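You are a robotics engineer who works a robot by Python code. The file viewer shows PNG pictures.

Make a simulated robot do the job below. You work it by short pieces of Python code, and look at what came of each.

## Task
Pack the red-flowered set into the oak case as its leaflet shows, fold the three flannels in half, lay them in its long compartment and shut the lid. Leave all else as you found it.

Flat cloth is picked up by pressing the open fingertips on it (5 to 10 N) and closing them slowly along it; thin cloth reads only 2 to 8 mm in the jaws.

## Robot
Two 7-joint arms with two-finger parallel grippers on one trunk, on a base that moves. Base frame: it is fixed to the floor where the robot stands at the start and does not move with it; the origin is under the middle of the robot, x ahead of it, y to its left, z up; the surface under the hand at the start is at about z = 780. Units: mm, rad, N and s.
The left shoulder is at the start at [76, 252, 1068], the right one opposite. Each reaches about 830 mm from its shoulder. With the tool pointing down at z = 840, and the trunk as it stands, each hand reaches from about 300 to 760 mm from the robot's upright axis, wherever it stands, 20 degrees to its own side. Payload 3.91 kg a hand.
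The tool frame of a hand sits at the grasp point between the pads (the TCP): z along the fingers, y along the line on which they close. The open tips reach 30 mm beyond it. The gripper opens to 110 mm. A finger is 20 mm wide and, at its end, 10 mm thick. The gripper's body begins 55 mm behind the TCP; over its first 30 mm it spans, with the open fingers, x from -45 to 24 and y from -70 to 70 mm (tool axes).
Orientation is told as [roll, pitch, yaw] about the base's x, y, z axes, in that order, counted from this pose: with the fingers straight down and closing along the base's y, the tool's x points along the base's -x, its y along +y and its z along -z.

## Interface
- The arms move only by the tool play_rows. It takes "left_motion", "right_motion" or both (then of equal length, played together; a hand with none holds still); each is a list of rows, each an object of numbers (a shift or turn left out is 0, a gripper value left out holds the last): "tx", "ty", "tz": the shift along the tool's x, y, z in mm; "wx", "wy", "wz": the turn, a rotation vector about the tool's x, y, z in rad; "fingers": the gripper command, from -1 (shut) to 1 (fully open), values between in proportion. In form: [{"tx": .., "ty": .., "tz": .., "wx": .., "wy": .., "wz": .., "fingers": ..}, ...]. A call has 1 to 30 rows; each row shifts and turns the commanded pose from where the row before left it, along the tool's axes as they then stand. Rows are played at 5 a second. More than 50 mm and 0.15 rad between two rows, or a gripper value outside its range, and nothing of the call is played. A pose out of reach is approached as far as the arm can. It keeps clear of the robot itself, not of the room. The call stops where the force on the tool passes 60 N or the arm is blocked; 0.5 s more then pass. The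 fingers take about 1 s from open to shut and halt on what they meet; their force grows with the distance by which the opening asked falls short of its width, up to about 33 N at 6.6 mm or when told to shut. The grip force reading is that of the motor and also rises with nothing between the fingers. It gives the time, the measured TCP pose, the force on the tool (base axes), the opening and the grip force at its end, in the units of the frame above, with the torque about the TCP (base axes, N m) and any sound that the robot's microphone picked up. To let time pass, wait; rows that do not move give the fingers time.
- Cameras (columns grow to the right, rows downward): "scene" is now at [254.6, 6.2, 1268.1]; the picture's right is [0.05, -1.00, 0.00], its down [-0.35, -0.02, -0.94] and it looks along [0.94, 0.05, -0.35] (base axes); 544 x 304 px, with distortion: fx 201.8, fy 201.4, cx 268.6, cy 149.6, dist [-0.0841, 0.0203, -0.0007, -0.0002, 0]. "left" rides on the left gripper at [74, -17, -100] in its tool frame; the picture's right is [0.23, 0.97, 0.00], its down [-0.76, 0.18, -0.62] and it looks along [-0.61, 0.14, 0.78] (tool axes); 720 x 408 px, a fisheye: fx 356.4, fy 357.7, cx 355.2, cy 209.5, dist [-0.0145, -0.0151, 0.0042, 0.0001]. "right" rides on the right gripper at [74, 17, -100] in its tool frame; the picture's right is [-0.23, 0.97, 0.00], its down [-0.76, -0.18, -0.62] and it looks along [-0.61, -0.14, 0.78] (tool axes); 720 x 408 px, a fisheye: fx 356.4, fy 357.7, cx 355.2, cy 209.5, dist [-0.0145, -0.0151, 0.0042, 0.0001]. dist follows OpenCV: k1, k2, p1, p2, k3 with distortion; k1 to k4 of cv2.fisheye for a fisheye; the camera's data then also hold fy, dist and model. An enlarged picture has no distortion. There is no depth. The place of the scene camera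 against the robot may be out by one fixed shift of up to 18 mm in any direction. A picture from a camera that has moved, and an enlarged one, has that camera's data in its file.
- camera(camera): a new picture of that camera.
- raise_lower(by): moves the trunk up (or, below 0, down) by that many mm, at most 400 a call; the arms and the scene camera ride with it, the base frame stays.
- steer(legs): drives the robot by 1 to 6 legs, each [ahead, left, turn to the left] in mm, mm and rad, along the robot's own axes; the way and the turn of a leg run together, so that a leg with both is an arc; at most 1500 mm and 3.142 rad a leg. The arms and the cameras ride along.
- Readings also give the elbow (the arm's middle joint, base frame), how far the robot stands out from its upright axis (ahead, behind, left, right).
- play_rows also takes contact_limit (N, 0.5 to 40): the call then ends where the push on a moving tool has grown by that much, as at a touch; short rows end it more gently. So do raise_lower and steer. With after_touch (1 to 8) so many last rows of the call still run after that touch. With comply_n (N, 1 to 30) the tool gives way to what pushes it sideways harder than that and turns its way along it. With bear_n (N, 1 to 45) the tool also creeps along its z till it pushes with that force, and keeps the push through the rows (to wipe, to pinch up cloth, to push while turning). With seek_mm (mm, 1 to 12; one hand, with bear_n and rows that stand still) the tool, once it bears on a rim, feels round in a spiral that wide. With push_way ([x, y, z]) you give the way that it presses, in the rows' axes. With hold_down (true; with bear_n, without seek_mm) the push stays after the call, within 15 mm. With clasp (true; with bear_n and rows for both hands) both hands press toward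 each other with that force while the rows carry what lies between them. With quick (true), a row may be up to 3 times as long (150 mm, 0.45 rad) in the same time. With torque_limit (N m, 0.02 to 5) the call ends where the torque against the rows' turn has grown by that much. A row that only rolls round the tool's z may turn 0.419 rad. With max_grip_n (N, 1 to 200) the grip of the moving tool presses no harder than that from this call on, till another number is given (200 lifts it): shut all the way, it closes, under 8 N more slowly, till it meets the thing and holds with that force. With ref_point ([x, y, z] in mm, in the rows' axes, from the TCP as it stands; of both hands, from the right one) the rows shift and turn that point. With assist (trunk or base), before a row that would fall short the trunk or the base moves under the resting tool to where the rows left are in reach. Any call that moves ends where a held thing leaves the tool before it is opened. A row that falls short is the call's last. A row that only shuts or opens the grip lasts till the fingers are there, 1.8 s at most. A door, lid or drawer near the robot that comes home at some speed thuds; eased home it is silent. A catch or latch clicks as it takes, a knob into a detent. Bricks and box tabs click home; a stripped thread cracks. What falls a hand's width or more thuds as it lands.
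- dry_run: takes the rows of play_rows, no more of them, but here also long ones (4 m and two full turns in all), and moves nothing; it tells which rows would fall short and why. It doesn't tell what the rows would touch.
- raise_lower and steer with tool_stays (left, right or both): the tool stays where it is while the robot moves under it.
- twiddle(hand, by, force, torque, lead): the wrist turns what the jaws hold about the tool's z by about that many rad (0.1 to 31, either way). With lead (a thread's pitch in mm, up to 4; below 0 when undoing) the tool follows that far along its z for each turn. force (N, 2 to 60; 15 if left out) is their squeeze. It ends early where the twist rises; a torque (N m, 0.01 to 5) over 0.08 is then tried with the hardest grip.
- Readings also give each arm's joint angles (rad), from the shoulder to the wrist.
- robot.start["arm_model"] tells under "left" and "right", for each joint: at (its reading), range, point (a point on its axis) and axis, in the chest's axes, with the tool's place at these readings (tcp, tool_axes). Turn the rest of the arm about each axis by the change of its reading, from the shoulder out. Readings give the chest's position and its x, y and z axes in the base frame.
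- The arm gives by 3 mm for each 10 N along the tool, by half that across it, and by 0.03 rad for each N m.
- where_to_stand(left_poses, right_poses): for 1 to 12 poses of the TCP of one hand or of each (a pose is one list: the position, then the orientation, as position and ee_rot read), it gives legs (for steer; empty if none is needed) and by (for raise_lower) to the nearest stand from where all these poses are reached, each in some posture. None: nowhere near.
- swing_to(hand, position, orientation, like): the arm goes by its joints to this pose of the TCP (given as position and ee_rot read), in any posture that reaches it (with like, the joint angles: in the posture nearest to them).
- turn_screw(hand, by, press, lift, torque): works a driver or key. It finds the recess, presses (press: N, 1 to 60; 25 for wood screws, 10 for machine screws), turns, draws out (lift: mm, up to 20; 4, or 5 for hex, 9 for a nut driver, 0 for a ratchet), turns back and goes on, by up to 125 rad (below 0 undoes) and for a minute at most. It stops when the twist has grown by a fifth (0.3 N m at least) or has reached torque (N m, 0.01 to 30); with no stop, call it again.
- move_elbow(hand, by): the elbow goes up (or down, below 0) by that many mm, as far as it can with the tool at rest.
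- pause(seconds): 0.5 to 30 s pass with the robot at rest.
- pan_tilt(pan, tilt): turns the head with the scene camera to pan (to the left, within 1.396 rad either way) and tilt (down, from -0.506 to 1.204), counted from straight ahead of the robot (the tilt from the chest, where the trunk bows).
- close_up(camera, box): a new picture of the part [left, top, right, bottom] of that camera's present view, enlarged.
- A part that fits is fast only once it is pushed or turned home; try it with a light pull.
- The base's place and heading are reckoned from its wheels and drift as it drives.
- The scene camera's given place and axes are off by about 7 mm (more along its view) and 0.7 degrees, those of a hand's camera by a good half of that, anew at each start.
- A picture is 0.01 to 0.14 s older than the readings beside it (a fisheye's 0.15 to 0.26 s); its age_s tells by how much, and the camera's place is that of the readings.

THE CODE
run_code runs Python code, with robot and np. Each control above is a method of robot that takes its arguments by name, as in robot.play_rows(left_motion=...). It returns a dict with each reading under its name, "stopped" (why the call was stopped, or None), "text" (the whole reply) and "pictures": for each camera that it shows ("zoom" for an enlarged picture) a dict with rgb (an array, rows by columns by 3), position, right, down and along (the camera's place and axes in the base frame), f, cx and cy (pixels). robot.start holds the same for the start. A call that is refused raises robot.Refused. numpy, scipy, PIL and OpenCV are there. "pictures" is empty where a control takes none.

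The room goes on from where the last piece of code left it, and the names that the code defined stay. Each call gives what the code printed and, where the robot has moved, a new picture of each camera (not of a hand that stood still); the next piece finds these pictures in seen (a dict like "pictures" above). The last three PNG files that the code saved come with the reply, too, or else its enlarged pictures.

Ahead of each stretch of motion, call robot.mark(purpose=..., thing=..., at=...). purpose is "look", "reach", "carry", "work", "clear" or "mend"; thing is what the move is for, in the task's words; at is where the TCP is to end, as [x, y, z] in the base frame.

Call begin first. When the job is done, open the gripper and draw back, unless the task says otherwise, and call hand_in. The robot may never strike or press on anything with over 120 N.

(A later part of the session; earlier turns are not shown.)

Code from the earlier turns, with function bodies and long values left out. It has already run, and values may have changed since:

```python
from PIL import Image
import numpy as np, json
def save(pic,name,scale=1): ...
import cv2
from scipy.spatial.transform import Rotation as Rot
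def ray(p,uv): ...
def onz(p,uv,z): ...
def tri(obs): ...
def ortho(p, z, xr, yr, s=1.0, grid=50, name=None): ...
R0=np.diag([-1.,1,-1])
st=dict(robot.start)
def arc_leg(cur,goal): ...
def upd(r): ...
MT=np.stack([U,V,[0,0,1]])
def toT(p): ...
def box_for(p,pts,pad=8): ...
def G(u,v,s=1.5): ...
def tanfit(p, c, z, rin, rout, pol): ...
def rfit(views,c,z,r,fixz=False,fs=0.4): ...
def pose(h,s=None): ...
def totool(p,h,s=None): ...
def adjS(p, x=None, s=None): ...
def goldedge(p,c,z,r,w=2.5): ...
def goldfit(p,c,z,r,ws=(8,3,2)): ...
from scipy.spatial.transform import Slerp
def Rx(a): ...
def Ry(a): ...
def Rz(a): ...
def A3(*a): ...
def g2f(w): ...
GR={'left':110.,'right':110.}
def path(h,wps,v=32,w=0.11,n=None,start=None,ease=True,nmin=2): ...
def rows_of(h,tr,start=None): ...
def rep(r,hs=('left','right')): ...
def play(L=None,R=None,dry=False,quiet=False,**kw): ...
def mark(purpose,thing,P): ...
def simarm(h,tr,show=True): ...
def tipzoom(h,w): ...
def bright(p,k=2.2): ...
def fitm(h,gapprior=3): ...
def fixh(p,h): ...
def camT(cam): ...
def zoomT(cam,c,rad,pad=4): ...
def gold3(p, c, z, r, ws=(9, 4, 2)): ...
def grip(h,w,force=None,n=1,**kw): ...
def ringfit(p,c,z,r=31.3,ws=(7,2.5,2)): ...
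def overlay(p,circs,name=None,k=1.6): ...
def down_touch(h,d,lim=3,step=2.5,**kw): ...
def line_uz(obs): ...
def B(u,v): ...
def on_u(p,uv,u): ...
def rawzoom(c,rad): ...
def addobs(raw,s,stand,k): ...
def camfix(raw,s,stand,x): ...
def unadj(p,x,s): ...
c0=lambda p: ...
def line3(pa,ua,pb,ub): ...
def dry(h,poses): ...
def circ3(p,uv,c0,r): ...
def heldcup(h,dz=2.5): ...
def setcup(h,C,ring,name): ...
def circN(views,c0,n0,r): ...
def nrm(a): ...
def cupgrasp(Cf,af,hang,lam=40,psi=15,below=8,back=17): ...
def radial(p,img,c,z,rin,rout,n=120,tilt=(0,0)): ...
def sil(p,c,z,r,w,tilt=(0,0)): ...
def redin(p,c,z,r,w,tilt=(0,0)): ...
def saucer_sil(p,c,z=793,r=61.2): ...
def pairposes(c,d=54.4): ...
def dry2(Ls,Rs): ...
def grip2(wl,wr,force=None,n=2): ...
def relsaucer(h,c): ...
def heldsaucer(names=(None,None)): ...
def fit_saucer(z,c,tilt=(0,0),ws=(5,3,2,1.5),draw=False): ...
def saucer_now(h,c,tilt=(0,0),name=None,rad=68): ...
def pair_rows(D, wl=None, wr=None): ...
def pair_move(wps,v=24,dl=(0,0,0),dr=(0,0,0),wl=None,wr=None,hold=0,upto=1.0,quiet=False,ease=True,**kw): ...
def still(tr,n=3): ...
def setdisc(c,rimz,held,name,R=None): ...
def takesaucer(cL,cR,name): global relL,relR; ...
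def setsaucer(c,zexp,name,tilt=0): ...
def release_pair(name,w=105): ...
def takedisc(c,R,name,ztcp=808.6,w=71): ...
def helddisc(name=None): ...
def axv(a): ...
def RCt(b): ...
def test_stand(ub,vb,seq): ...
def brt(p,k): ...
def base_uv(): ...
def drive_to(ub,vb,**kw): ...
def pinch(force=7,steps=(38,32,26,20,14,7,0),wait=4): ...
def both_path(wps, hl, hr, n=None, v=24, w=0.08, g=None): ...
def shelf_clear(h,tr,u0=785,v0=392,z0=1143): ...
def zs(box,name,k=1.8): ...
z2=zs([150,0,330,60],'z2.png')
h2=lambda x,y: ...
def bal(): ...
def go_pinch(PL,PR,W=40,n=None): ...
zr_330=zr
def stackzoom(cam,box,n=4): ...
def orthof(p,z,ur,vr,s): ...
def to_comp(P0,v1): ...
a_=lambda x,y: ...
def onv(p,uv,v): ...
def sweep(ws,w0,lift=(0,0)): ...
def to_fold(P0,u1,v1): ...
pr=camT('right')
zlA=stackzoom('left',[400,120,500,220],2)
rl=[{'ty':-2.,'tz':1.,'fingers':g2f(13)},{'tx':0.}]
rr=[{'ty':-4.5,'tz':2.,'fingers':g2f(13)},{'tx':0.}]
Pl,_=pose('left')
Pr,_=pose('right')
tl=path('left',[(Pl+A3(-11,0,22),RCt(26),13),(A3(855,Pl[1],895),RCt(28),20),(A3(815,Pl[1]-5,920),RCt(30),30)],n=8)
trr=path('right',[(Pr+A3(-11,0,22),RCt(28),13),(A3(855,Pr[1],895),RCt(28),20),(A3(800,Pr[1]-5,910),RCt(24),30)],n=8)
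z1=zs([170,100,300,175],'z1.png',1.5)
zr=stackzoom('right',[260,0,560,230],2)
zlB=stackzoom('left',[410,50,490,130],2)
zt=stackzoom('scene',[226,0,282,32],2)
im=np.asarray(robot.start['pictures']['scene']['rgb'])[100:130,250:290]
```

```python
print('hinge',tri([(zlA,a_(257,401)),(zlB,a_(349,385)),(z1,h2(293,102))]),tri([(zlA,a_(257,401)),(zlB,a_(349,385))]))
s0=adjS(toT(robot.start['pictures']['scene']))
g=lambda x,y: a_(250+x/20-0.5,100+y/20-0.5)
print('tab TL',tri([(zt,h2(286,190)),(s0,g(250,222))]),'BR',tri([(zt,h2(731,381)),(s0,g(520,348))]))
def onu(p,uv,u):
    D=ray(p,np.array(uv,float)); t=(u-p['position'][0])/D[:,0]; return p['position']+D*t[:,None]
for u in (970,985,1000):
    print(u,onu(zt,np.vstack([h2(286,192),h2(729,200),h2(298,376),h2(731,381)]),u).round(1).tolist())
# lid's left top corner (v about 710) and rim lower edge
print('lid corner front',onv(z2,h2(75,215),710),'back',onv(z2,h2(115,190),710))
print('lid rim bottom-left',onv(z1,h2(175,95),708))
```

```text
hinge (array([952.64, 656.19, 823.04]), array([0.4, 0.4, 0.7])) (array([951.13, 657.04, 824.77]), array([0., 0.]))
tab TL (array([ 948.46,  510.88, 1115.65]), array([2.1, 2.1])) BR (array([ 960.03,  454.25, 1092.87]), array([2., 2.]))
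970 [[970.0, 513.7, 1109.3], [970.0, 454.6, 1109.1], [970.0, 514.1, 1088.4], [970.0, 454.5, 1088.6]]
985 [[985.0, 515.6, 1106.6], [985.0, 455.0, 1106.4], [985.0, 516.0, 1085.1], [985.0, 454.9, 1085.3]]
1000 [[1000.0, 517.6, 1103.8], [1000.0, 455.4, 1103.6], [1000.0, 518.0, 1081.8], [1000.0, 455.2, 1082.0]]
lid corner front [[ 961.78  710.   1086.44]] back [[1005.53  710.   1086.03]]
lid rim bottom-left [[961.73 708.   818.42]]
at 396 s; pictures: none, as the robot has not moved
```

```python
RP=lambda b: Ry(-b)@R0
print(RP(55).round(2))
HG=A3(952,0,824.5); PV=A3(983.5,485,1102)
def lid_pt(a,PV):   # pivot after the lid has turned by a degrees toward shut
    d=PV-HG; c,s=np.cos(np.radians(a)),np.sin(np.radians(a))
    return A3(HG[0]+d[0]*c-d[2]*s,PV[1],HG[2]+d[0]*s+d[2]*c)
def lid_pose(a,PV,b0=55,b1=64):
    R=RP(b0+(b1-b0)*a/92); return lid_pt(a,PV)-22*R[:,2],R
Pg,Rg=lid_pose(0,PV); Ppre=Pg-50*Rg[:,2]; print(Pg,Ppre,lid_pt(92,PV))
Rmid=Slerp([0,1],Rot.from_matrix(np.array([pose('left')[1],Rg])))
Lw=[(A3(805,630,985),Rmid(0.25).as_matrix(),45),(A3(835,540,1100),Rmid(0.75).as_matrix(),75),(Ppre-A3(20,-4,-4),Rg,84),(Ppre,Rg,84)]
Rw=[(A3(740,410,912),RCt(20),30),(A3(660,280,908),RCt(12),30),(A3(620,170,900),RCt(10),30)]
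tl=path('left',Lw,v=28,w=0.11); trr=path('right',Rw,n=len(tl)-4); trr+= [trr[-1]]*4; print(len(tl))
shelf_clear('right',trr); shelf_clear('left',tl); r=play(L=tl,R=trr,dry=True)
arc=[(Pg,Rg,84)]+[lid_pose(a,PV)+(84,) for a in np.linspace(8,92,10)]
o=simarm('left',tl+arc,show=False)
for (p,_,_),(q,e,er,pts) in list(zip(tl+arc,o))[::2]: print(p.round(),round(e,1),q.round(2),'elb',pts[3].round(),'wr',pts[5].round())
r=robot.dry_run(left_motion=rows_of('left',tl[3::4]+[tl[-1]]+arc)); print(r['text'])
```

```text
[[-0.57  0.    0.82]
 [ 0.    1.    0.  ]
 [-0.82  0.   -0.57]]
[ 965.48  485.   1114.62] [ 924.52  485.   1143.3 ] [673.57 485.   846.3 ]
20
right shelf clearance (53, 80, array([ 686.,  369., 1084.]), array([794., 442., 911.])) max err 0.1 q4 range 1.46 2.27
left shelf clearance (49, 0, array([ 769.,  485., 1252.]), array([ 925.,  485., 1143.])) max err 0.2 q4 range 1.05 1.79
DRY 20 every row is in reach
[814. 658. 924.] 0.0 [ 2.05  0.71 -1.4   1.72  1.09 -1.4  -0.56] elb [ 525.  897. 1052.] wr [ 719.  659. 1089.]
[809. 650. 944.] 0.2 [ 2.06  0.71 -1.36  1.75  1.1  -1.41 -0.43] elb [ 524.  898. 1055.] wr [ 710.  656. 1106.]
[805. 635. 976.] 0.0 [ 2.07  0.7  -1.31  1.79  1.09 -1.44 -0.22] elb [ 527.  894. 1061.] wr [ 697.  647. 1132.]
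[ 806.  617. 1006.] 0.0 [ 2.09  0.66 -1.26  1.79  1.06 -1.46 -0.01] elb [ 534.  884. 1068.] wr [ 690.  633. 1156.]
[ 811.  595. 1036.] 0.0 [ 2.12  0.6  -1.22  1.77  1.02 -1.49  0.2 ] elb [ 545.  867. 1075.] wr [ 686.  613. 1178.]
[ 820.  572. 1065.] 0.0 [ 2.14  0.52 -1.19  1.73  0.97 -1.52  0.4 ] elb [ 557.  844. 1083.] wr [ 686.  589. 1199.]
[ 831.  547. 1092.] 0.0 [ 2.17  0.43 -1.17  1.65  0.9  -1.55  0.59] elb [ 568.  816. 1093.] wr [ 690.  561. 1218.]
[ 852.  521. 1121.] 0.0 [ 2.2   0.31 -1.15  1.51  0.83 -1.55  0.76] elb [ 579.  778. 1106.] wr [ 703.  530. 1239.]
[ 891.  494. 1145.] 0.0 [ 2.25  0.16 -1.14  1.25  0.74 -1.49  0.87] elb [ 585.  728. 1120.] wr [ 737.  497. 1256.]
[ 919.  486. 1145.] 0.0 [ 2.26  0.08 -1.15  1.08  0.71 -1.41  0.87] elb [ 586.  703. 1124.] wr [ 763.  486. 1254.]
[ 965.  485. 1115.] 0.3 [ 2.24 -0.02 -1.16  0.8   0.7  -1.23  0.78] elb [ 586.  669. 1118.] wr [ 810.  485. 1223.]
[ 881.  485. 1111.] 0.0 [ 2.17  0.18 -1.18  1.38  0.65 -1.49  1.02] elb [ 587.  736. 1096.] wr [ 722.  485. 1215.]
[ 796.  485. 1079.] 0.0 [ 2.1   0.29 -1.21  1.79  0.6  -1.69  1.23] elb [ 583.  770. 1070.] wr [ 634.  485. 1178.]
[ 725.  485. 1022.] 0.0 [ 2.    0.33 -1.29  2.09  0.49 -1.84  1.41] elb [ 578.  782. 1035.] wr [ 560.  485. 1116.]
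[676. 485. 945.] 0.0 [ 1.87  0.34 -1.47  2.25  0.28 -1.91  1.57] elb [570. 784. 990.] wr [ 508.  485. 1033.]
[654. 485. 856.] 0.0 [ 1.74  0.34 -1.69  2.23  0.03 -1.87  1.69] elb [553. 786. 943.] wr [483. 485. 939.]
left hand would fall short: row 9, 10, 11, 12, 13, 14, 15, 16, 17 (row 9: the arm would meet the other arm; short by 28.0 mm and 0.017 rad; another posture of the arm reaches the last pose; with assist the robot looks for a place from which the rows are in reach)
at 396 s; pictures: scene
```

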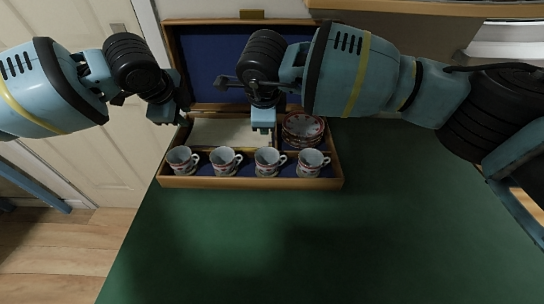

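```python
Lq=tl[3::4]+[tl[-1]]+arc; Rq=trr[3::4]+[trr[-1]]*(1+len(arc))
r=robot.dry_run(left_motion=rows_of('left',Lq),right_motion=rows_of('right',Rq)); print(r['text'])
for b0,b1 in ((55,55),(55,45),(58,64)):
    arc2=[lid_pose(a,PV,b0,b1)+(84,) for a in np.linspace(0,92,11)]
    o=simarm('left',tl+arc2,show=False); print(b0,b1,[round(x[0][5],2) for x in o[-11:]],[round(x[0][3],2) for x in o[-11:]])
```

```text
every row is in reach
55 55 [np.float64(-1.23), np.float64(-1.39), np.float64(-1.52), np.float64(-1.63), np.float64(-1.72), np.float64(-1.79), np.float64(-1.85), np.float64(-1.89), np.float64(-1.91), np.float64(-1.89), np.float64(-1.85)] [np.float64(0.8), np.float64(1.13), np.float64(1.38), np.float64(1.59), np.float64(1.77), np.float64(1.93), np.float64(2.05), np.float64(2.15), np.float64(2.22), np.float64(2.24), np.float64(2.22)]
55 45 [np.float64(-1.23), np.float64(-1.4), np.float64(-1.53), np.float64(-1.65), np.float64(-1.74), np.float64(-1.81), np.float64(-1.87), np.float64(-1.9), np.float64(-1.91), np.float64(-1.89), np.float64(-1.84)] [np.float64(0.8), np.float64(1.11), np.float64(1.35), np.float64(1.55), np.float64(1.72), np.float64(1.87), np.float64(2.0), np.float64(2.1), np.float64(2.16), np.float64(2.19), np.float64(2.18)]
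58 64 [np.float64(-1.22), np.float64(-1.37), np.float64(-1.49), np.float64(-1.6), np.float64(-1.69), np.float64(-1.78), np.float64(-1.84), np.float64(-1.89), np.float64(-1.91), np.float64(-1.91), np.float64(-1.87)] [np.float64(0.88), np.float64(1.19), np.float64(1.44), np.float64(1.65), np.float64(1.83), np.float64(1.98), np.float64(2.11), np.float64(2.2), np.float64(2.25), np.float64(2.26), np.float64(2.23)]
at 396 s; pictures: scene
```

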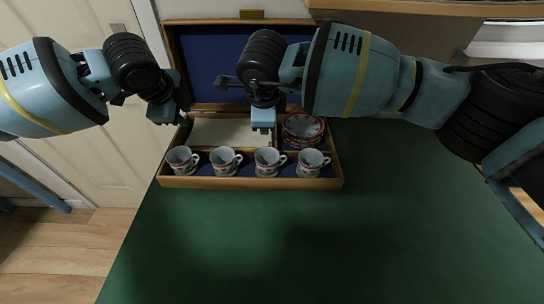

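```python
print('shelf corner',onu(z2,h2(957,140),790),onu(z2,h2(957,140),820),'back',onu(z2,h2(887,25),1010),'switch',onu(z2,np.vstack([h2(630,20),h2(848,22)]),1005).round())
e=max(onu(z2,h2(957,140),790)[0][1],onu(z2,h2(887,25),1010)[0][1]); print(e)
if e<398:
    mark('reach','lid',Ppre)
    r=play(L=still(tl,3),R=still(trr,3))
    zl=stackzoom('left',[240,30,500,260],2); save(brt(zl,1.5),'zl.png')
```

```text
shelf corner [[ 790.    379.16 1146.18]] [[ 820.    374.28 1140.91]] back [[1010.    377.76 1145.35]] switch [[1005.  481. 1146.]
 [1005.  394. 1147.]]
379.15586709424826
t 400.9 stopped None {'left_mean force': [-1.6, -0.9, 0.36], 'right_mean force': [-0.53, 0.42, -0.54], "left joints allow a turn about the tool's z of": [4.014, -2.618], "right joints allow a turn about the tool's z of": [3.316, -2.443]}
  left [ 924.5  486.2 1144.9] z [ 0.82 -0.   -0.57] y [ 0.    1.   -0.01] F [-1.3 -1.6  0.2] w 82.8 0.0 elb [ 586.  701. 1126.] q [ 2.25  0.08 -1.15  1.06  0.71 -1.39  0.86]
  right [620.3 169.3 901.2] z [ 0.17  0.   -0.99] y [0.99 0.   0.17] F [-0.7  0.1 -0.5] w 28.8 0.1 elb [ 430.  -95. 1074.] q [ 2.13  1.15 -1.52  2.26 -1.68  1.54 -0.44]
noise 3.623675135837493
at 401 s; pictures: scene, right, left, zl.png
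```

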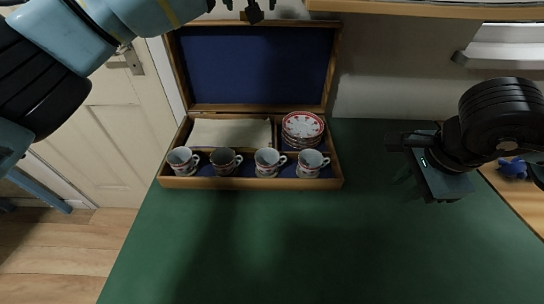

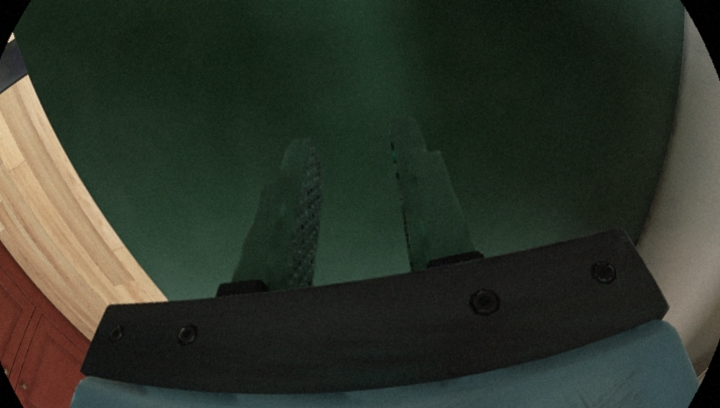

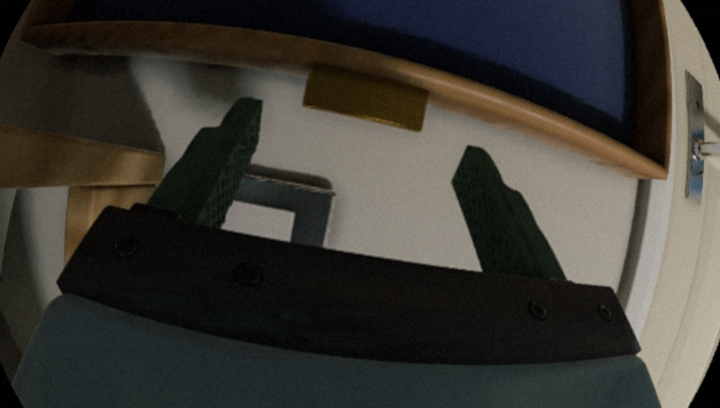

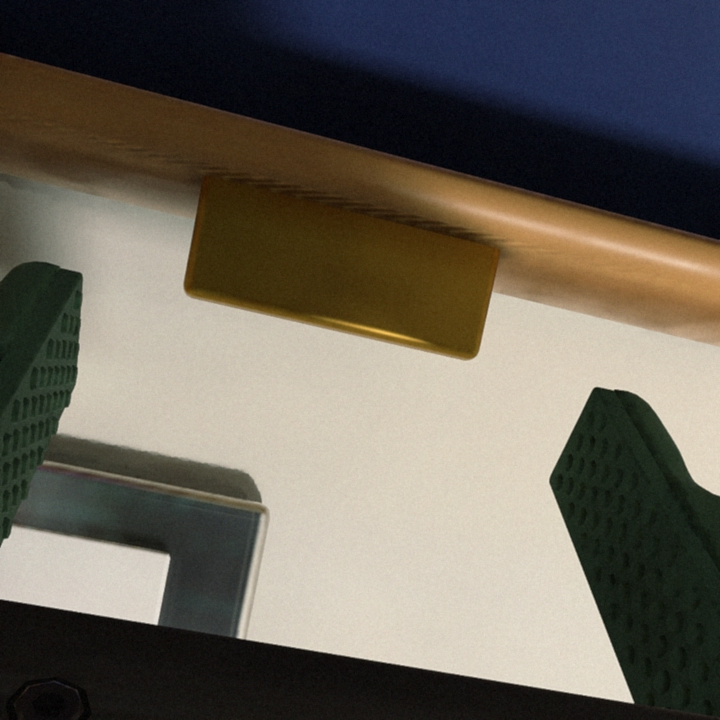

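```python
prs={'BR':(a_(204,176),h2(731,381)),'BL':(a_(499,249),h2(298,376)),'TR':(a_(184,292),h2(729,192)),'TL':(a_(477,359),h2(286,186))}
for k,(a,b) in prs.items(): print(k,tri([(zl,a),(zt,b)]))
for u in (970,975,980,985,990):
    A=onu(zl,np.vstack([prs[k][0] for k in prs]),u); B=onu(zt,np.vstack([prs[k][1] for k in prs]),u)
    print(u,'hand w',(A[1,1]-A[0,1]).round(1),'c',A[:,1].mean().round(1),'z',A[:,2].round(1),'| scene w',(B[1,1]-B[0,1]).round(1),'c',B[:,1].mean().round(1),'z',B[:,2].round(1))
print('switch corner',tri([(zl,a_(268,505)),(z2,h2(632,18))]))
print(zl['position'])
zf=stackzoom('scene',[150,95,350,200],2); save(brt(zf,1.7),'zf.png',2)
```

```text
BR (array([1000.87,  455.36, 1081.67]), array([0.2, 0.2]))
BL (array([ 978.98,  516.19, 1087.77]), array([1.6, 1.6]))
TR (array([1012.67,  455.36, 1103.29]), array([1.1, 1.1]))
TL (array([ 967.01,  513.48, 1112.27]), array([1.8, 1.8]))
970 hand w 57.0 c 486.1 z [1092.1 1092.2 1113.3 1113.4] | scene w 59.6 c 484.2 z [1088.6 1088.4 1110.  1110. ]
975 hand w 58.8 c 486.6 z [1090.4 1090.5 1112.3 1112.4] | scene w 60.1 c 484.6 z [1087.5 1087.3 1109.1 1109.1]
980 hand w 60.6 c 487.2 z [1088.7 1088.8 1111.2 1111.3] | scene w 60.7 c 485.0 z [1086.4 1086.2 1108.2 1108.1]
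985 hand w 62.4 c 487.8 z [1087.  1087.  1110.2 1110.3] | scene w 61.2 c 485.4 z [1085.3 1085.1 1107.3 1107.2]
990 hand w 64.1 c 488.3 z [1085.3 1085.3 1109.1 1109.2] | scene w 61.7 c 485.8 z [1084.2 1084.  1106.4 1106.3]
switch corner (array([ 985.58,  480.36, 1148.97]), array([1.1, 1.1]))
[ 809.94  467.83 1146.87]
noise 1.2055921737560087
at 401 s; pictures: zf.png
```

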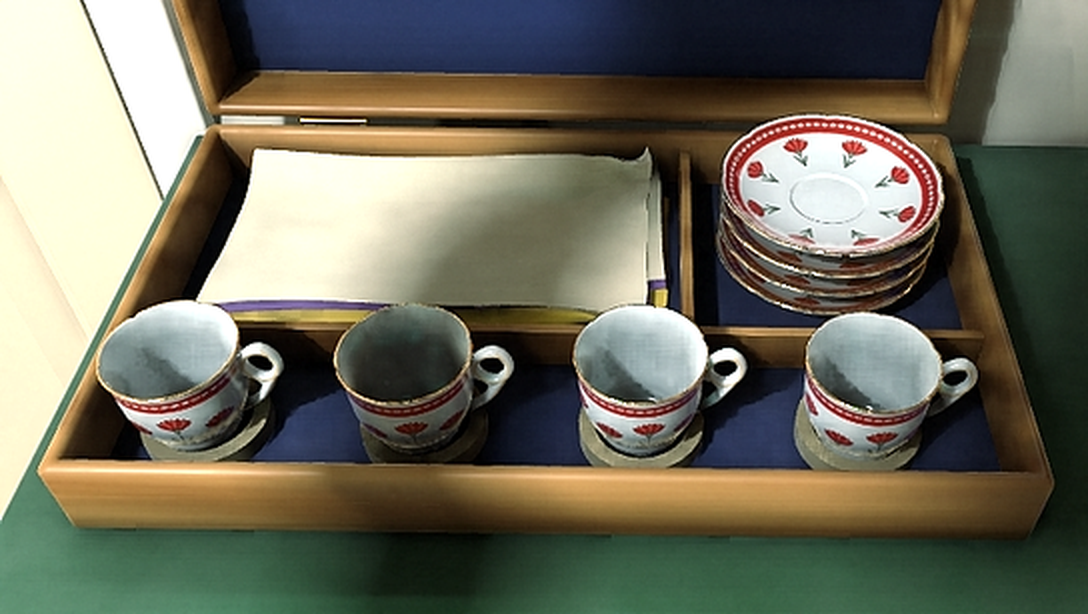

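```python
PV=A3(982.5,487,1104.5); Pg,Rg=lid_pose(0,PV)
mark('reach','lid',Pg)
GR['left']=82.8
tl=path('left',[(Pg,Rg,74)],n=6)
r=play(L=still(tl,3))
zl=stackzoom('left',[240,30,500,260],2); save(brt(zl,2),'zl.png')
Fl0=MT@np.array(st['left_mean force'])
print((pose('left')[0]-Pg).round(1),Fl0)
```

```text
t 402.9 stopped None {'left_mean force': [-2.02, -0.69, 0.52], 'right_mean force': [-0.46, 0.41, -0.52], "left joints allow a turn about the tool's z of": [3.84, -2.618]}
  left [ 964.2  487.2 1116.3] z [ 0.82  0.   -0.57] y [0. 1. 0.] F [-1.2 -1.4  0.4] w 74.8 0.0 elb [ 586.  672. 1119.] q [ 2.23 -0.01 -1.16  0.82  0.69 -1.24  0.78]
noise 8.987130509017735
[-0.2  0.2 -0.8] [-1.54 -1.47  0.52]
at 403 s; pictures: scene, left, zl.png
```

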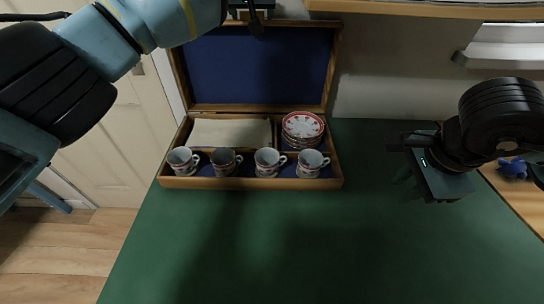

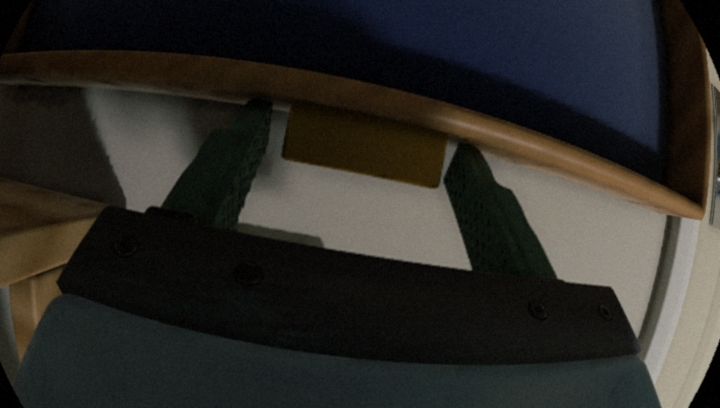

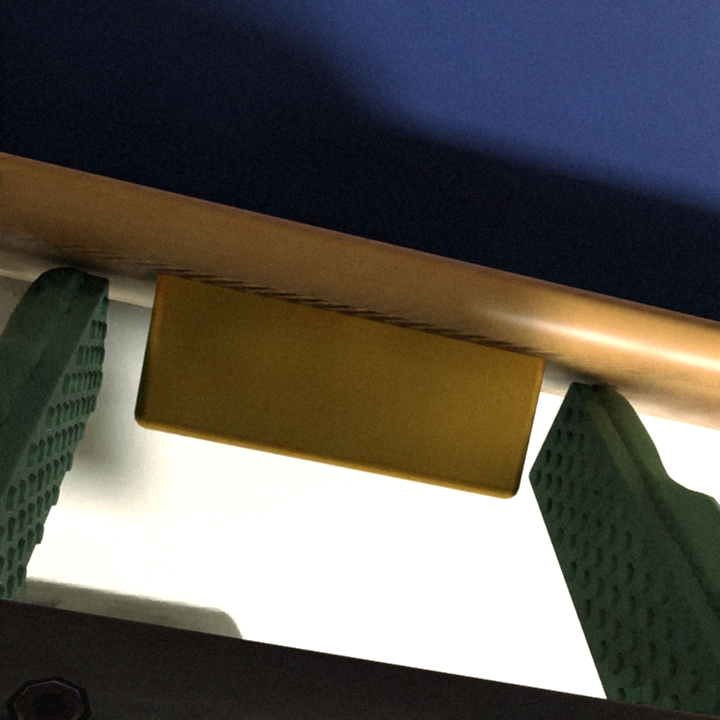

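```python
pts=np.array([[158,276],[546,361],[136,420],[516,496.]])
for u in (975,978,981):
    A=onu(zl,pts,u); print(u,(A[1,1]-A[0,1]).round(1),A[:,1].mean().round(1),A[:,2].round(1))
Pl,Rn=pose('left')
print('tip corners',(onv(zl,[[108,279]],Pl[1]-37.6)-Pl)@Rn,(onv(zl,[[571,384]],Pl[1]+37.6)-Pl)@Rn,onu(zl,[[108,279],[571,384]],983))
```

```text
975 59.1 486.5 [1090.6 1090.6 1111.3 1111.6]
978 60.5 486.9 [1090.  1090.  1111.1 1111.5]
981 61.9 487.4 [1089.3 1089.3 1111.  1111.3]
tip corners [[ 11.5  -37.64  26.37]] [[ 8.81 37.57 31.28]] [[ 983.    449.07 1090.88]
 [ 983.    524.05 1091.61]]
at 403 s; pictures: none, as the robot has not moved
```

```python
mark('work','lid',lid_pose(25,PV)[0])
d=Rn.T@A3(-1.5,-0.2,1.2)
r=upd(robot.play_rows(left_motion=[{'tx':float(d[0]),'ty':float(d[1]),'tz':float(d[2])},{'fingers':-1.},{'tx':0.},{'tx':0.}],max_grip_n=25)); GR['left']=0; rep(r,('left',))
Pl,Rn=pose('left'); PV=Pl+22*Rn[:,2]; print('pivot',PV.round(1),'F',(MT@np.array(st['left_mean force'])-Fl0).round(1))
def arc_to(a0,a1,n,dr=0.,**kw):
    t=np.linspace(0,1,n+1); m=(t[1:]+t[:-1])/2; vel=np.minimum(1,np.minimum(m,1-m)/0.25+0.15); t=np.cumsum(vel)/vel.sum()
    tr=[]
    for x in t:
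        a=a0+(a1-a0)*x; P,R=lid_pose(a,PV); e=lid_pt(a,PV)-HG; e[1]=0; e/=np.linalg.norm(e); tr.append((P+e*(DR[0]+dr*x),R,0))
    P,R=lid_pose(a0,PV); e=lid_pt(a0,PV)-HG; e[1]=0; e/=np.linalg.norm(e)
    rows=rows_of('left',still(tr,2),start=(P+e*DR[0],R)); DR[0]+=dr
    r=upd(robot.play_rows(left_motion=rows,**kw)); rep(r,('left',)); lid_state(); return r
def lid_state():
    Pl,Rn=pose('left'); X=Pl+22*Rn[:,2]; e=X-HG; e[1]=0; rad=np.linalg.norm(e); e/=rad; e0=PV-HG
    a=np.degrees(np.arctan2(e[2],e[0])-np.arctan2(e0[2],e0[0])); F=MT@np.array(st['left_wrist_force'])-Fl0
    print('angle',a.round(1),'radius',rad.round(1),'F radial',(F@e).round(1),'tangential(shutting)',(F@A3(-e[2],0,e[0])).round(1),'side',F[1].round(1),'T',(MT@np.array(st['left_wrist_torque'])).round(2)); return a
DR=[0.]
if 54<st['left_gripper_width']<63:
    r=arc_to(0,25,9)
```

```text
t 404.4 stopped None {'left_mean force': [-1.54, -0.41, 0.43], 'right_mean force': [-0.47, 0.39, -0.53], "left joints allow a turn about the tool's z of": [3.84, -2.618]}
  left [ 963.   486.8 1117.4] z [ 0.82  0.   -0.57] y [0. 1. 0.] F [-1.1 -1.   0.6] w 60.0 22.7 elb [ 586.  673. 1119.] q [ 2.23 -0.01 -1.15  0.83  0.69 -1.25  0.78]
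pivot [ 981.   486.8 1104.7] F [ 0.3  0.5 -0.1]
t 406.7 stopped None {'left_mean force': [-0.27, -2.8, 0.34], 'right_mean force': [-0.08, 0.69, -0.22], "left joints allow a turn about the tool's z of": [4.538, -2.618]}
  left [ 842.6  486.7 1100.9] z [ 0.84  0.   -0.54] y [0.   1.   0.01] F [ 1.  -2.8  0.5] w 60.0 23.2 elb [ 585.  756. 1087.] q [ 2.15  0.24 -1.19  1.58  0.63 -1.59  1.11]
angle 24.9 radius 279.7 F radial -0.8 tangential(shutting) -2.4 side -1.4 T [ 0.16 -0.13  0.43]
at 407 s; pictures: scene, left
```

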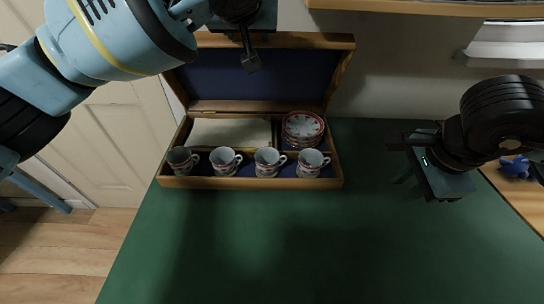

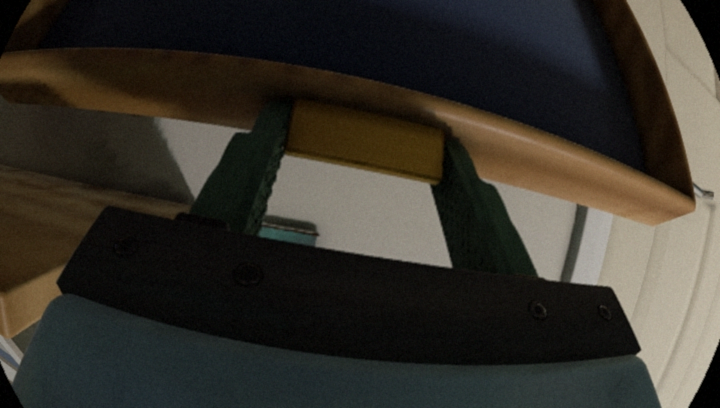

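```python
mark('work','lid',lid_pose(66,PV)[0])
r=arc_to(25,66,12)
```

```text
t 409.6 stopped None {'left_mean force': [2.71, -7.82, 0.33], 'right_mean force': [-0.5, 0.31, -0.32], "left joints allow a turn about the tool's z of": [5.411, -2.618]}
  left [691.2 486.7 974.2] z [ 0.88  0.01 -0.47] y [-0.  1.  0.] F [ 5.7 -5.9  0.4] w 60.0 22.9 elb [ 574.  786. 1010.] q [ 1.94  0.34 -1.41  2.22  0.37 -1.9   1.53]
angle 65.9 radius 278.7 F radial -6.4 tangential(shutting) -3.5 side -4.5 T [ 0.23 -0.19  0.36]
at 410 s; pictures: scene, left
```

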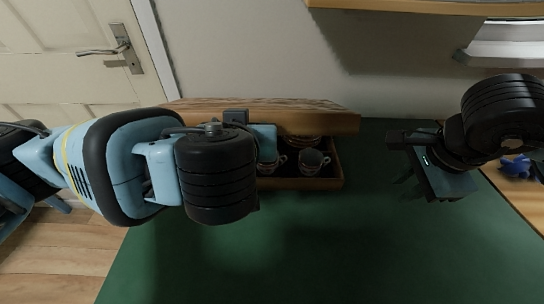

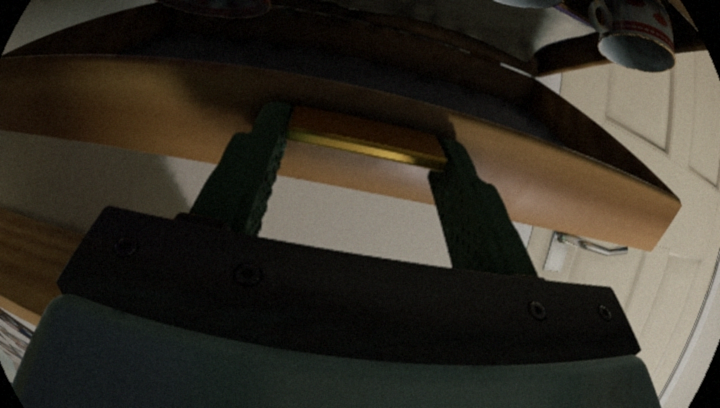

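```python
def arc_rows(a0,a1,n,dr=0.,dv=0.,ease=True,hold=0):
    t=np.linspace(0,1,n+1); m=(t[1:]+t[:-1])/2; vel=np.minimum(1,np.minimum(m,1-m)/0.25+0.2) if ease else np.ones(n); t=np.cumsum(vel)/vel.sum(); tr=[]
    def at(a,x):
        P,R=lid_pose(a,PV); e=lid_pt(a,PV)-HG; e[1]=0; e/=np.linalg.norm(e); return P+e*(DR[0]+dr*x)+A3(0,dv*x,0),R
    for x in t: tr.append(at(a0+(a1-a0)*x,x)+(0,))
    rows=rows_of('left',still(tr,hold),start=at(a0,0)); DR[0]+=dr; return rows
mark('work','lid',lid_pose(92,PV)[0])
r=upd(robot.play_rows(left_motion=arc_rows(66,85,7,dr=-3,dv=-1.2,hold=2))); rep(r,('left',)); a=lid_state()
zf=stackzoom('scene',[150,120,380,215],1+1); save(brt(zf,1.7),'zf.png',2)
```

```text
t 411.5 stopped None {'left_mean force': [-0.78, -3.58, 0.27], 'right_mean force': [-0.29, 0.37, -0.53], "left joints allow a turn about the tool's z of": [3.491, -2.618]}
  left [659.8 486.7 887.5] z [ 0.9   0.01 -0.45] y [-0.  1.  0.] F [ 0.9 -3.6  0.4] w 60.0 23.3 elb [561. 786. 960.] q [ 1.79  0.34 -1.62  2.26  0.11 -1.9   1.65]
angle 84.9 radius 277.6 F radial -2.4 tangential(shutting) -0.3 side -2.1 T [ 0.18 -0.16  0.52]
noise 1.201634773567363
at 412 s; pictures: scene, left, zf.png
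```

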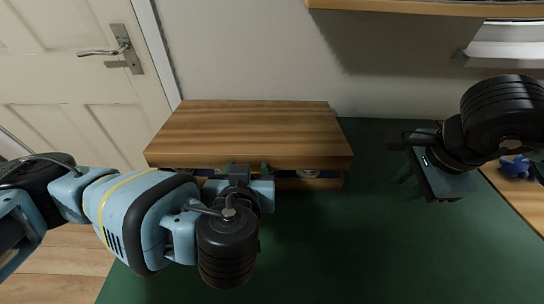

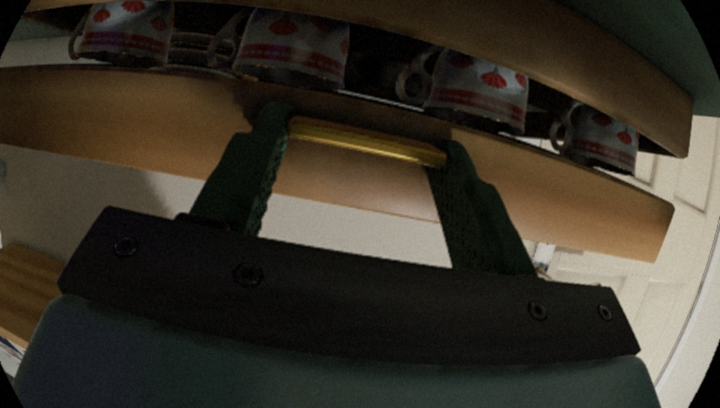

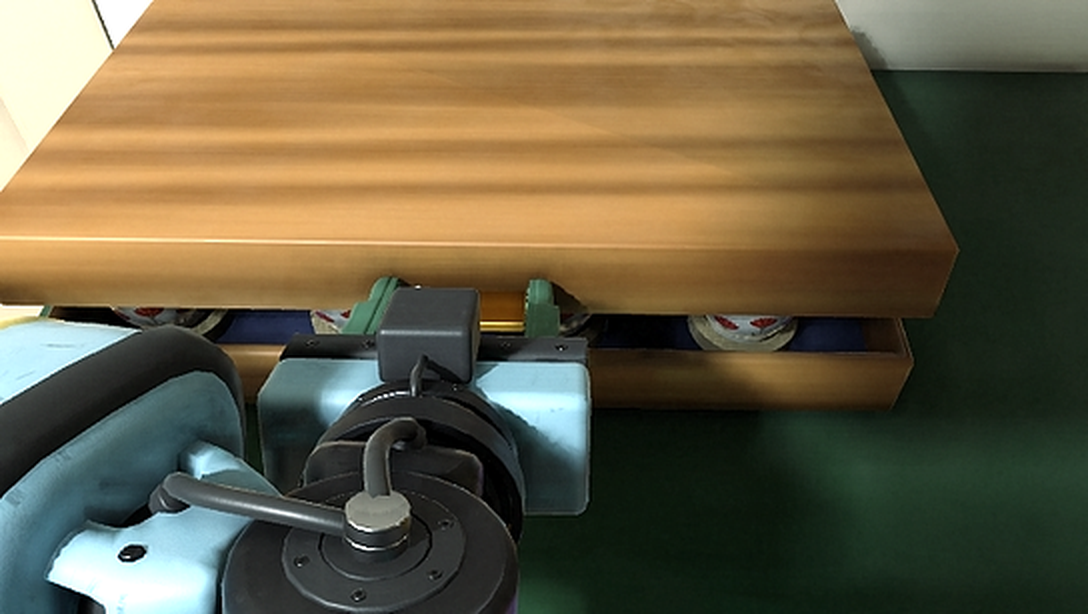

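```python
rows=arc_rows(85,93.5,11,dr=-0.8,dv=-0.5,ease=False)
r=upd(robot.play_rows(left_motion=rows,contact_limit=6)); rep(r,('left',)); a=lid_state(); print([l for l in r['text'].split('\n') if 'sound' in l.lower() or 'stop' in l.lower()])
zl=stackzoom('left',[420,40,720,270],2); save(brt(zl,2.2),'zl.png')
zf=stackzoom('scene',[290,140,370,200],2); save(brt(zf,1.7),'zf.png',2)
```

```text
t 414.3 stopped stopped in row 11 (left hand): the force on the tool changed by as much as was asked; the commanded pose now lies on the row's line, as far along as the tool got {"left joints allow a turn about the tool's z of": [3.142, -2.443], 'stopped in row 11 (left hand)': "the force on the tool changed by as much as was asked; the commanded pose now lies on the row's line, as far along as the tool got"}
  left [654.9 486.6 854.3] z [ 0.9   0.01 -0.43] y [-0.  1.  0.] F [-1.9 -1.4  0.4] w 60.0 23.2 elb [552. 787. 942.] q [ 1.74  0.34 -1.7   2.22  0.01 -1.87  1.69]
angle 91.7 radius 278.0 F radial 0.3 tangential(shutting) 0.1 side 0.1 T [0.1  0.   0.29]
["stopped in row 11 (left hand): the force on the tool changed by as much as was asked; the commanded pose now lies on the row's line, as far along as the tool got"]
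noise 3.336506613528745
noise 1.2080420464012618
at 414 s; pictures: scene, left, zl.png, zf.png
```

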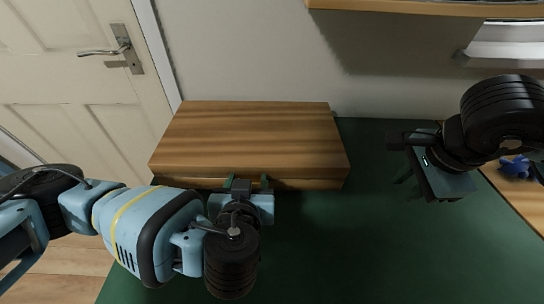

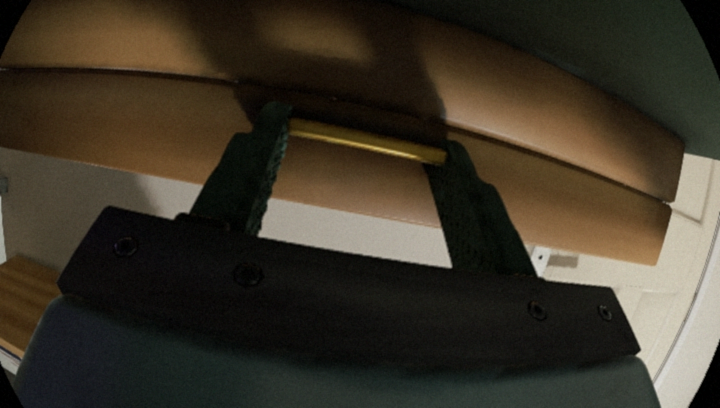

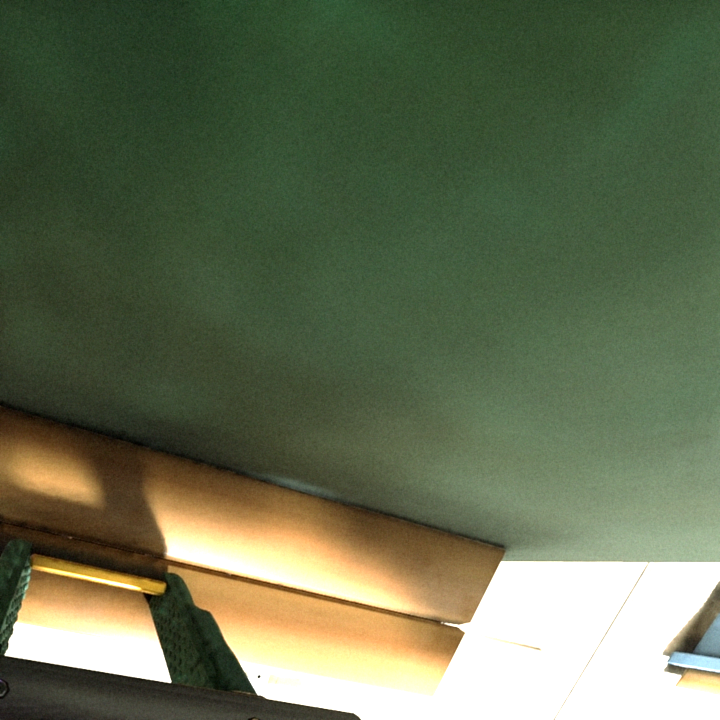

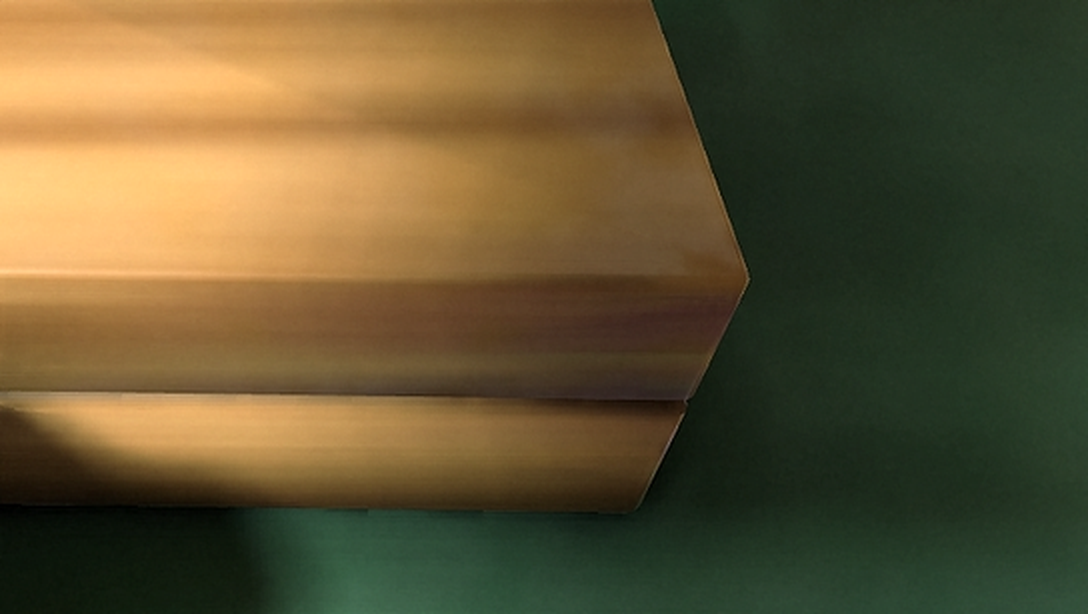

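```python
zs1=stackzoom('left',[130,40,230,110],2); save(brt(zs1,2.5),'a.png')
zs2=stackzoom('left',[630,160,710,240],2); save(brt(zs2,2.0),'b.png')
print(zs1['position'],zs1['f'],zs2['f'])
```

```text
noise 3.991022821657852
noise 3.9007859414079857
[541.79 467.62 837.25] 1608.4 1075.8
at 414 s; pictures: a.png, b.png
```

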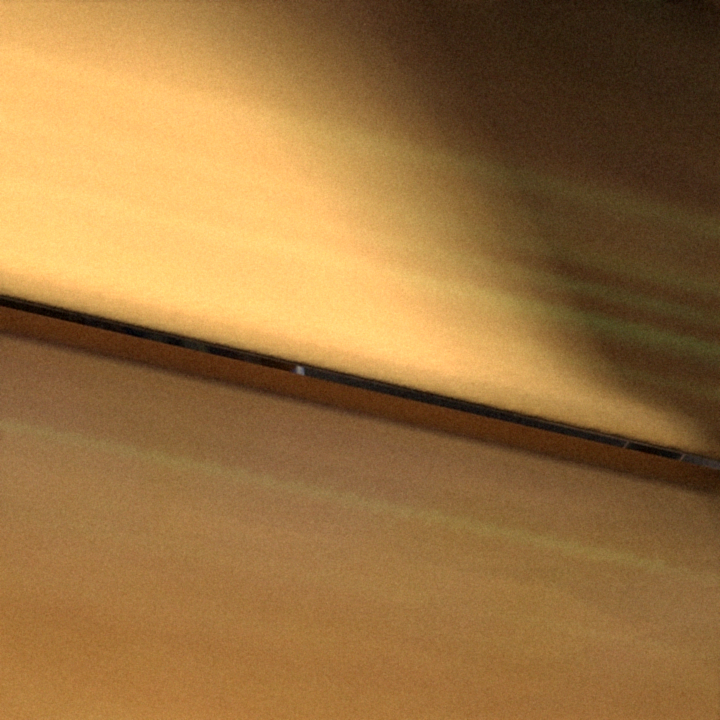

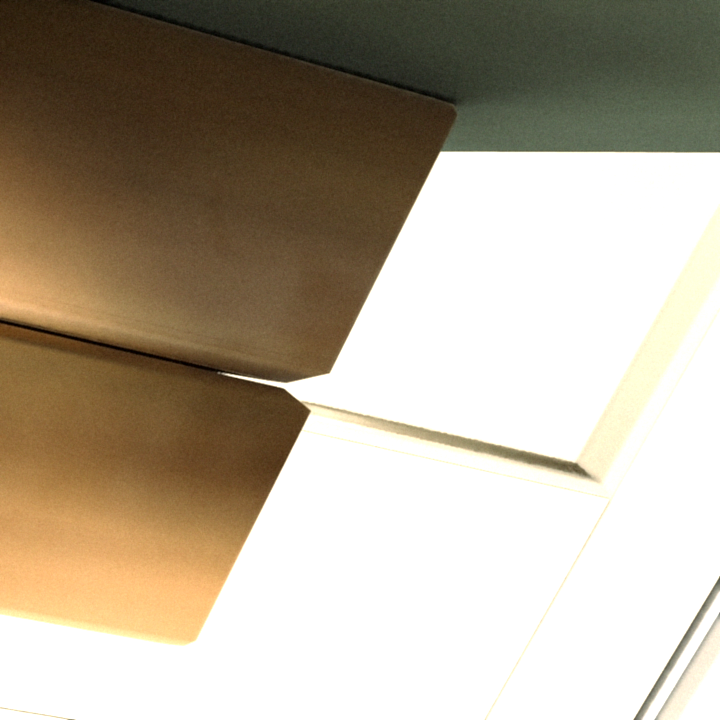

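```python
Pl,Rn=pose('left'); d=Rn.T@A3(0,0,-2.2)
mark('work','lid',Pl+A3(0,0,-2))
r=upd(robot.play_rows(left_motion=[{'tx':float(d[0]),'ty':float(d[1]),'tz':float(d[2])},{'tx':0.},{'tx':0.},{'tx':0.}])); lid_state()
zs1=stackzoom('left',[130,40,230,110],2); save(brt(zs1,2.5),'a.png')
mark('clear','lid',(590,600,905))
r=grip('left',85,None,2)
Pl,Rn=pose('left')
tl=path('left',[(Pl+A3(-25,0,8),Rn,90),(A3(605,530,885),RP(50),100),(A3(590,610,905),RP(35),105)],v=26)
trr=[(pose('right')[0],pose('right')[1],105)]*len(tl)
r=play(L=tl,dry=True)
if 'every row' in r['text']:
    rl=rows_of('left',still(tl,3)); rr=[{'fingers':g2f(105)}]+[{'tx':0.}]*(len(rl)-1)
    r=upd(robot.play_rows(left_motion=rl,right_motion=rr)); GR['left']=GR['right']=105; rep(r)
    zf=stackzoom('scene',[130,90,370,215],2); save(brt(zf,1.4),'zf.png',2)
```

```text
angle 91.7 radius 278.0 F radial 0.8 tangential(shutting) -3.8 side -0.8 T [ 0.14 -0.16  0.54]
noise 4.129638571701489
t 416.3 stopped None {'left_mean force': [-2.05, -0.75, 0.44], 'right_mean force': [-0.16, 0.27, -0.43], "left joints allow a turn about the tool's z of": [3.142, -2.443]}
  left [654.9 486.6 854.3] z [ 0.9   0.01 -0.43] y [-0.  1.  0.] F [-1.7 -1.7  0.5] w 84.8 0.0 elb [552. 787. 942.] q [ 1.74  0.34 -1.7   2.22  0.01 -1.87  1.69]
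DRY 9 left hand would fall short: row 7, 8 (row 7: joint 4 at its end (1 is at the shoulder); short by 24.0 mm and 0.07 rad; the last pose is in reach with the trunk moved by 50.0 mm; with assist the robot looks for a place from which the rows are in reach)
at 416 s; pictures: scene, left, a.png
```

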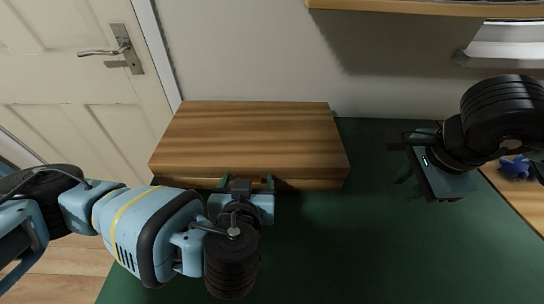

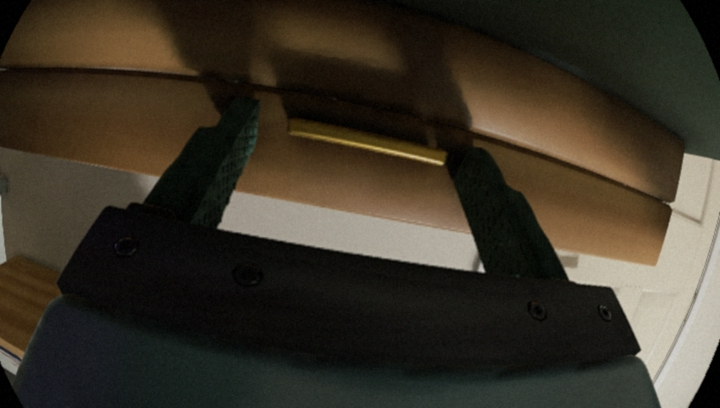

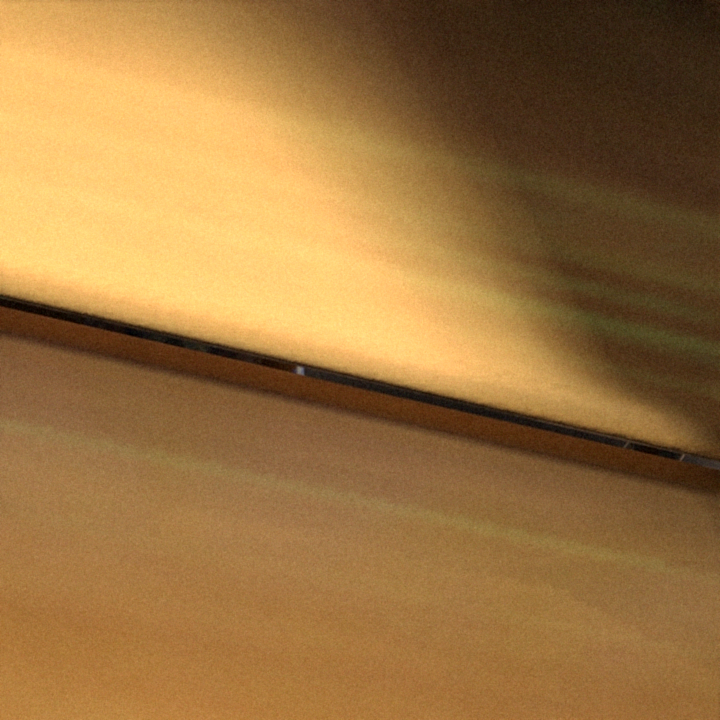

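```python
Pl,Rn=pose('left')
tl=path('left',[(Pl+A3(-22,0,10),RP(58),90),(A3(612,520,890),RP(38),100),(A3(595,590,915),RP(12),105)],v=26,w=0.1)
r=play(L=tl,dry=True)
if 'every row' in r['text']:
    mark('clear','lid',(595,590,915))
    rl=rows_of('left',still(tl,3)); rr=[{'fingers':g2f(105)}]+[{'tx':0.}]*(len(rl)-1)
    r=upd(robot.play_rows(left_motion=rl,right_motion=rr)); GR['left']=GR['right']=105; rep(r)
    zf=stackzoom('scene',[130,90,370,215],2); save(brt(zf,1.4),'zf.png',2)
```

```text
DRY 12 every row is in reach
t 419.4 stopped None {'left_mean force': [-0.24, -0.36, 0.08], 'right_mean force': [-0.5, 0.36, -0.39], "left joints allow a turn about the tool's z of": [4.538, -1.396], "right joints allow a turn about the tool's z of": [3.316, -2.443]}
  left [595.5 590.7 913. ] z [ 0.2  -0.01 -0.98] y [ 0.01  1.   -0.01] F [-0.1 -0.5 -0.1] w 104.0 0.1 elb [ 527.  893. 1036.] q [ 1.98  0.69 -1.31  2.29  1.4  -1.76  1.52]
  right [620.5 169.3 901.1] z [ 0.17  0.   -0.99] y [0.99 0.   0.17] F [-0.6  0.2 -0.4] w 104.8 0.1 elb [ 430.  -95. 1076.] q [ 2.18  1.15 -1.55  2.26 -1.67  1.53 -0.44]
noise 1.2076800068452473
at 419 s; pictures: scene, right, left, zf.png
```

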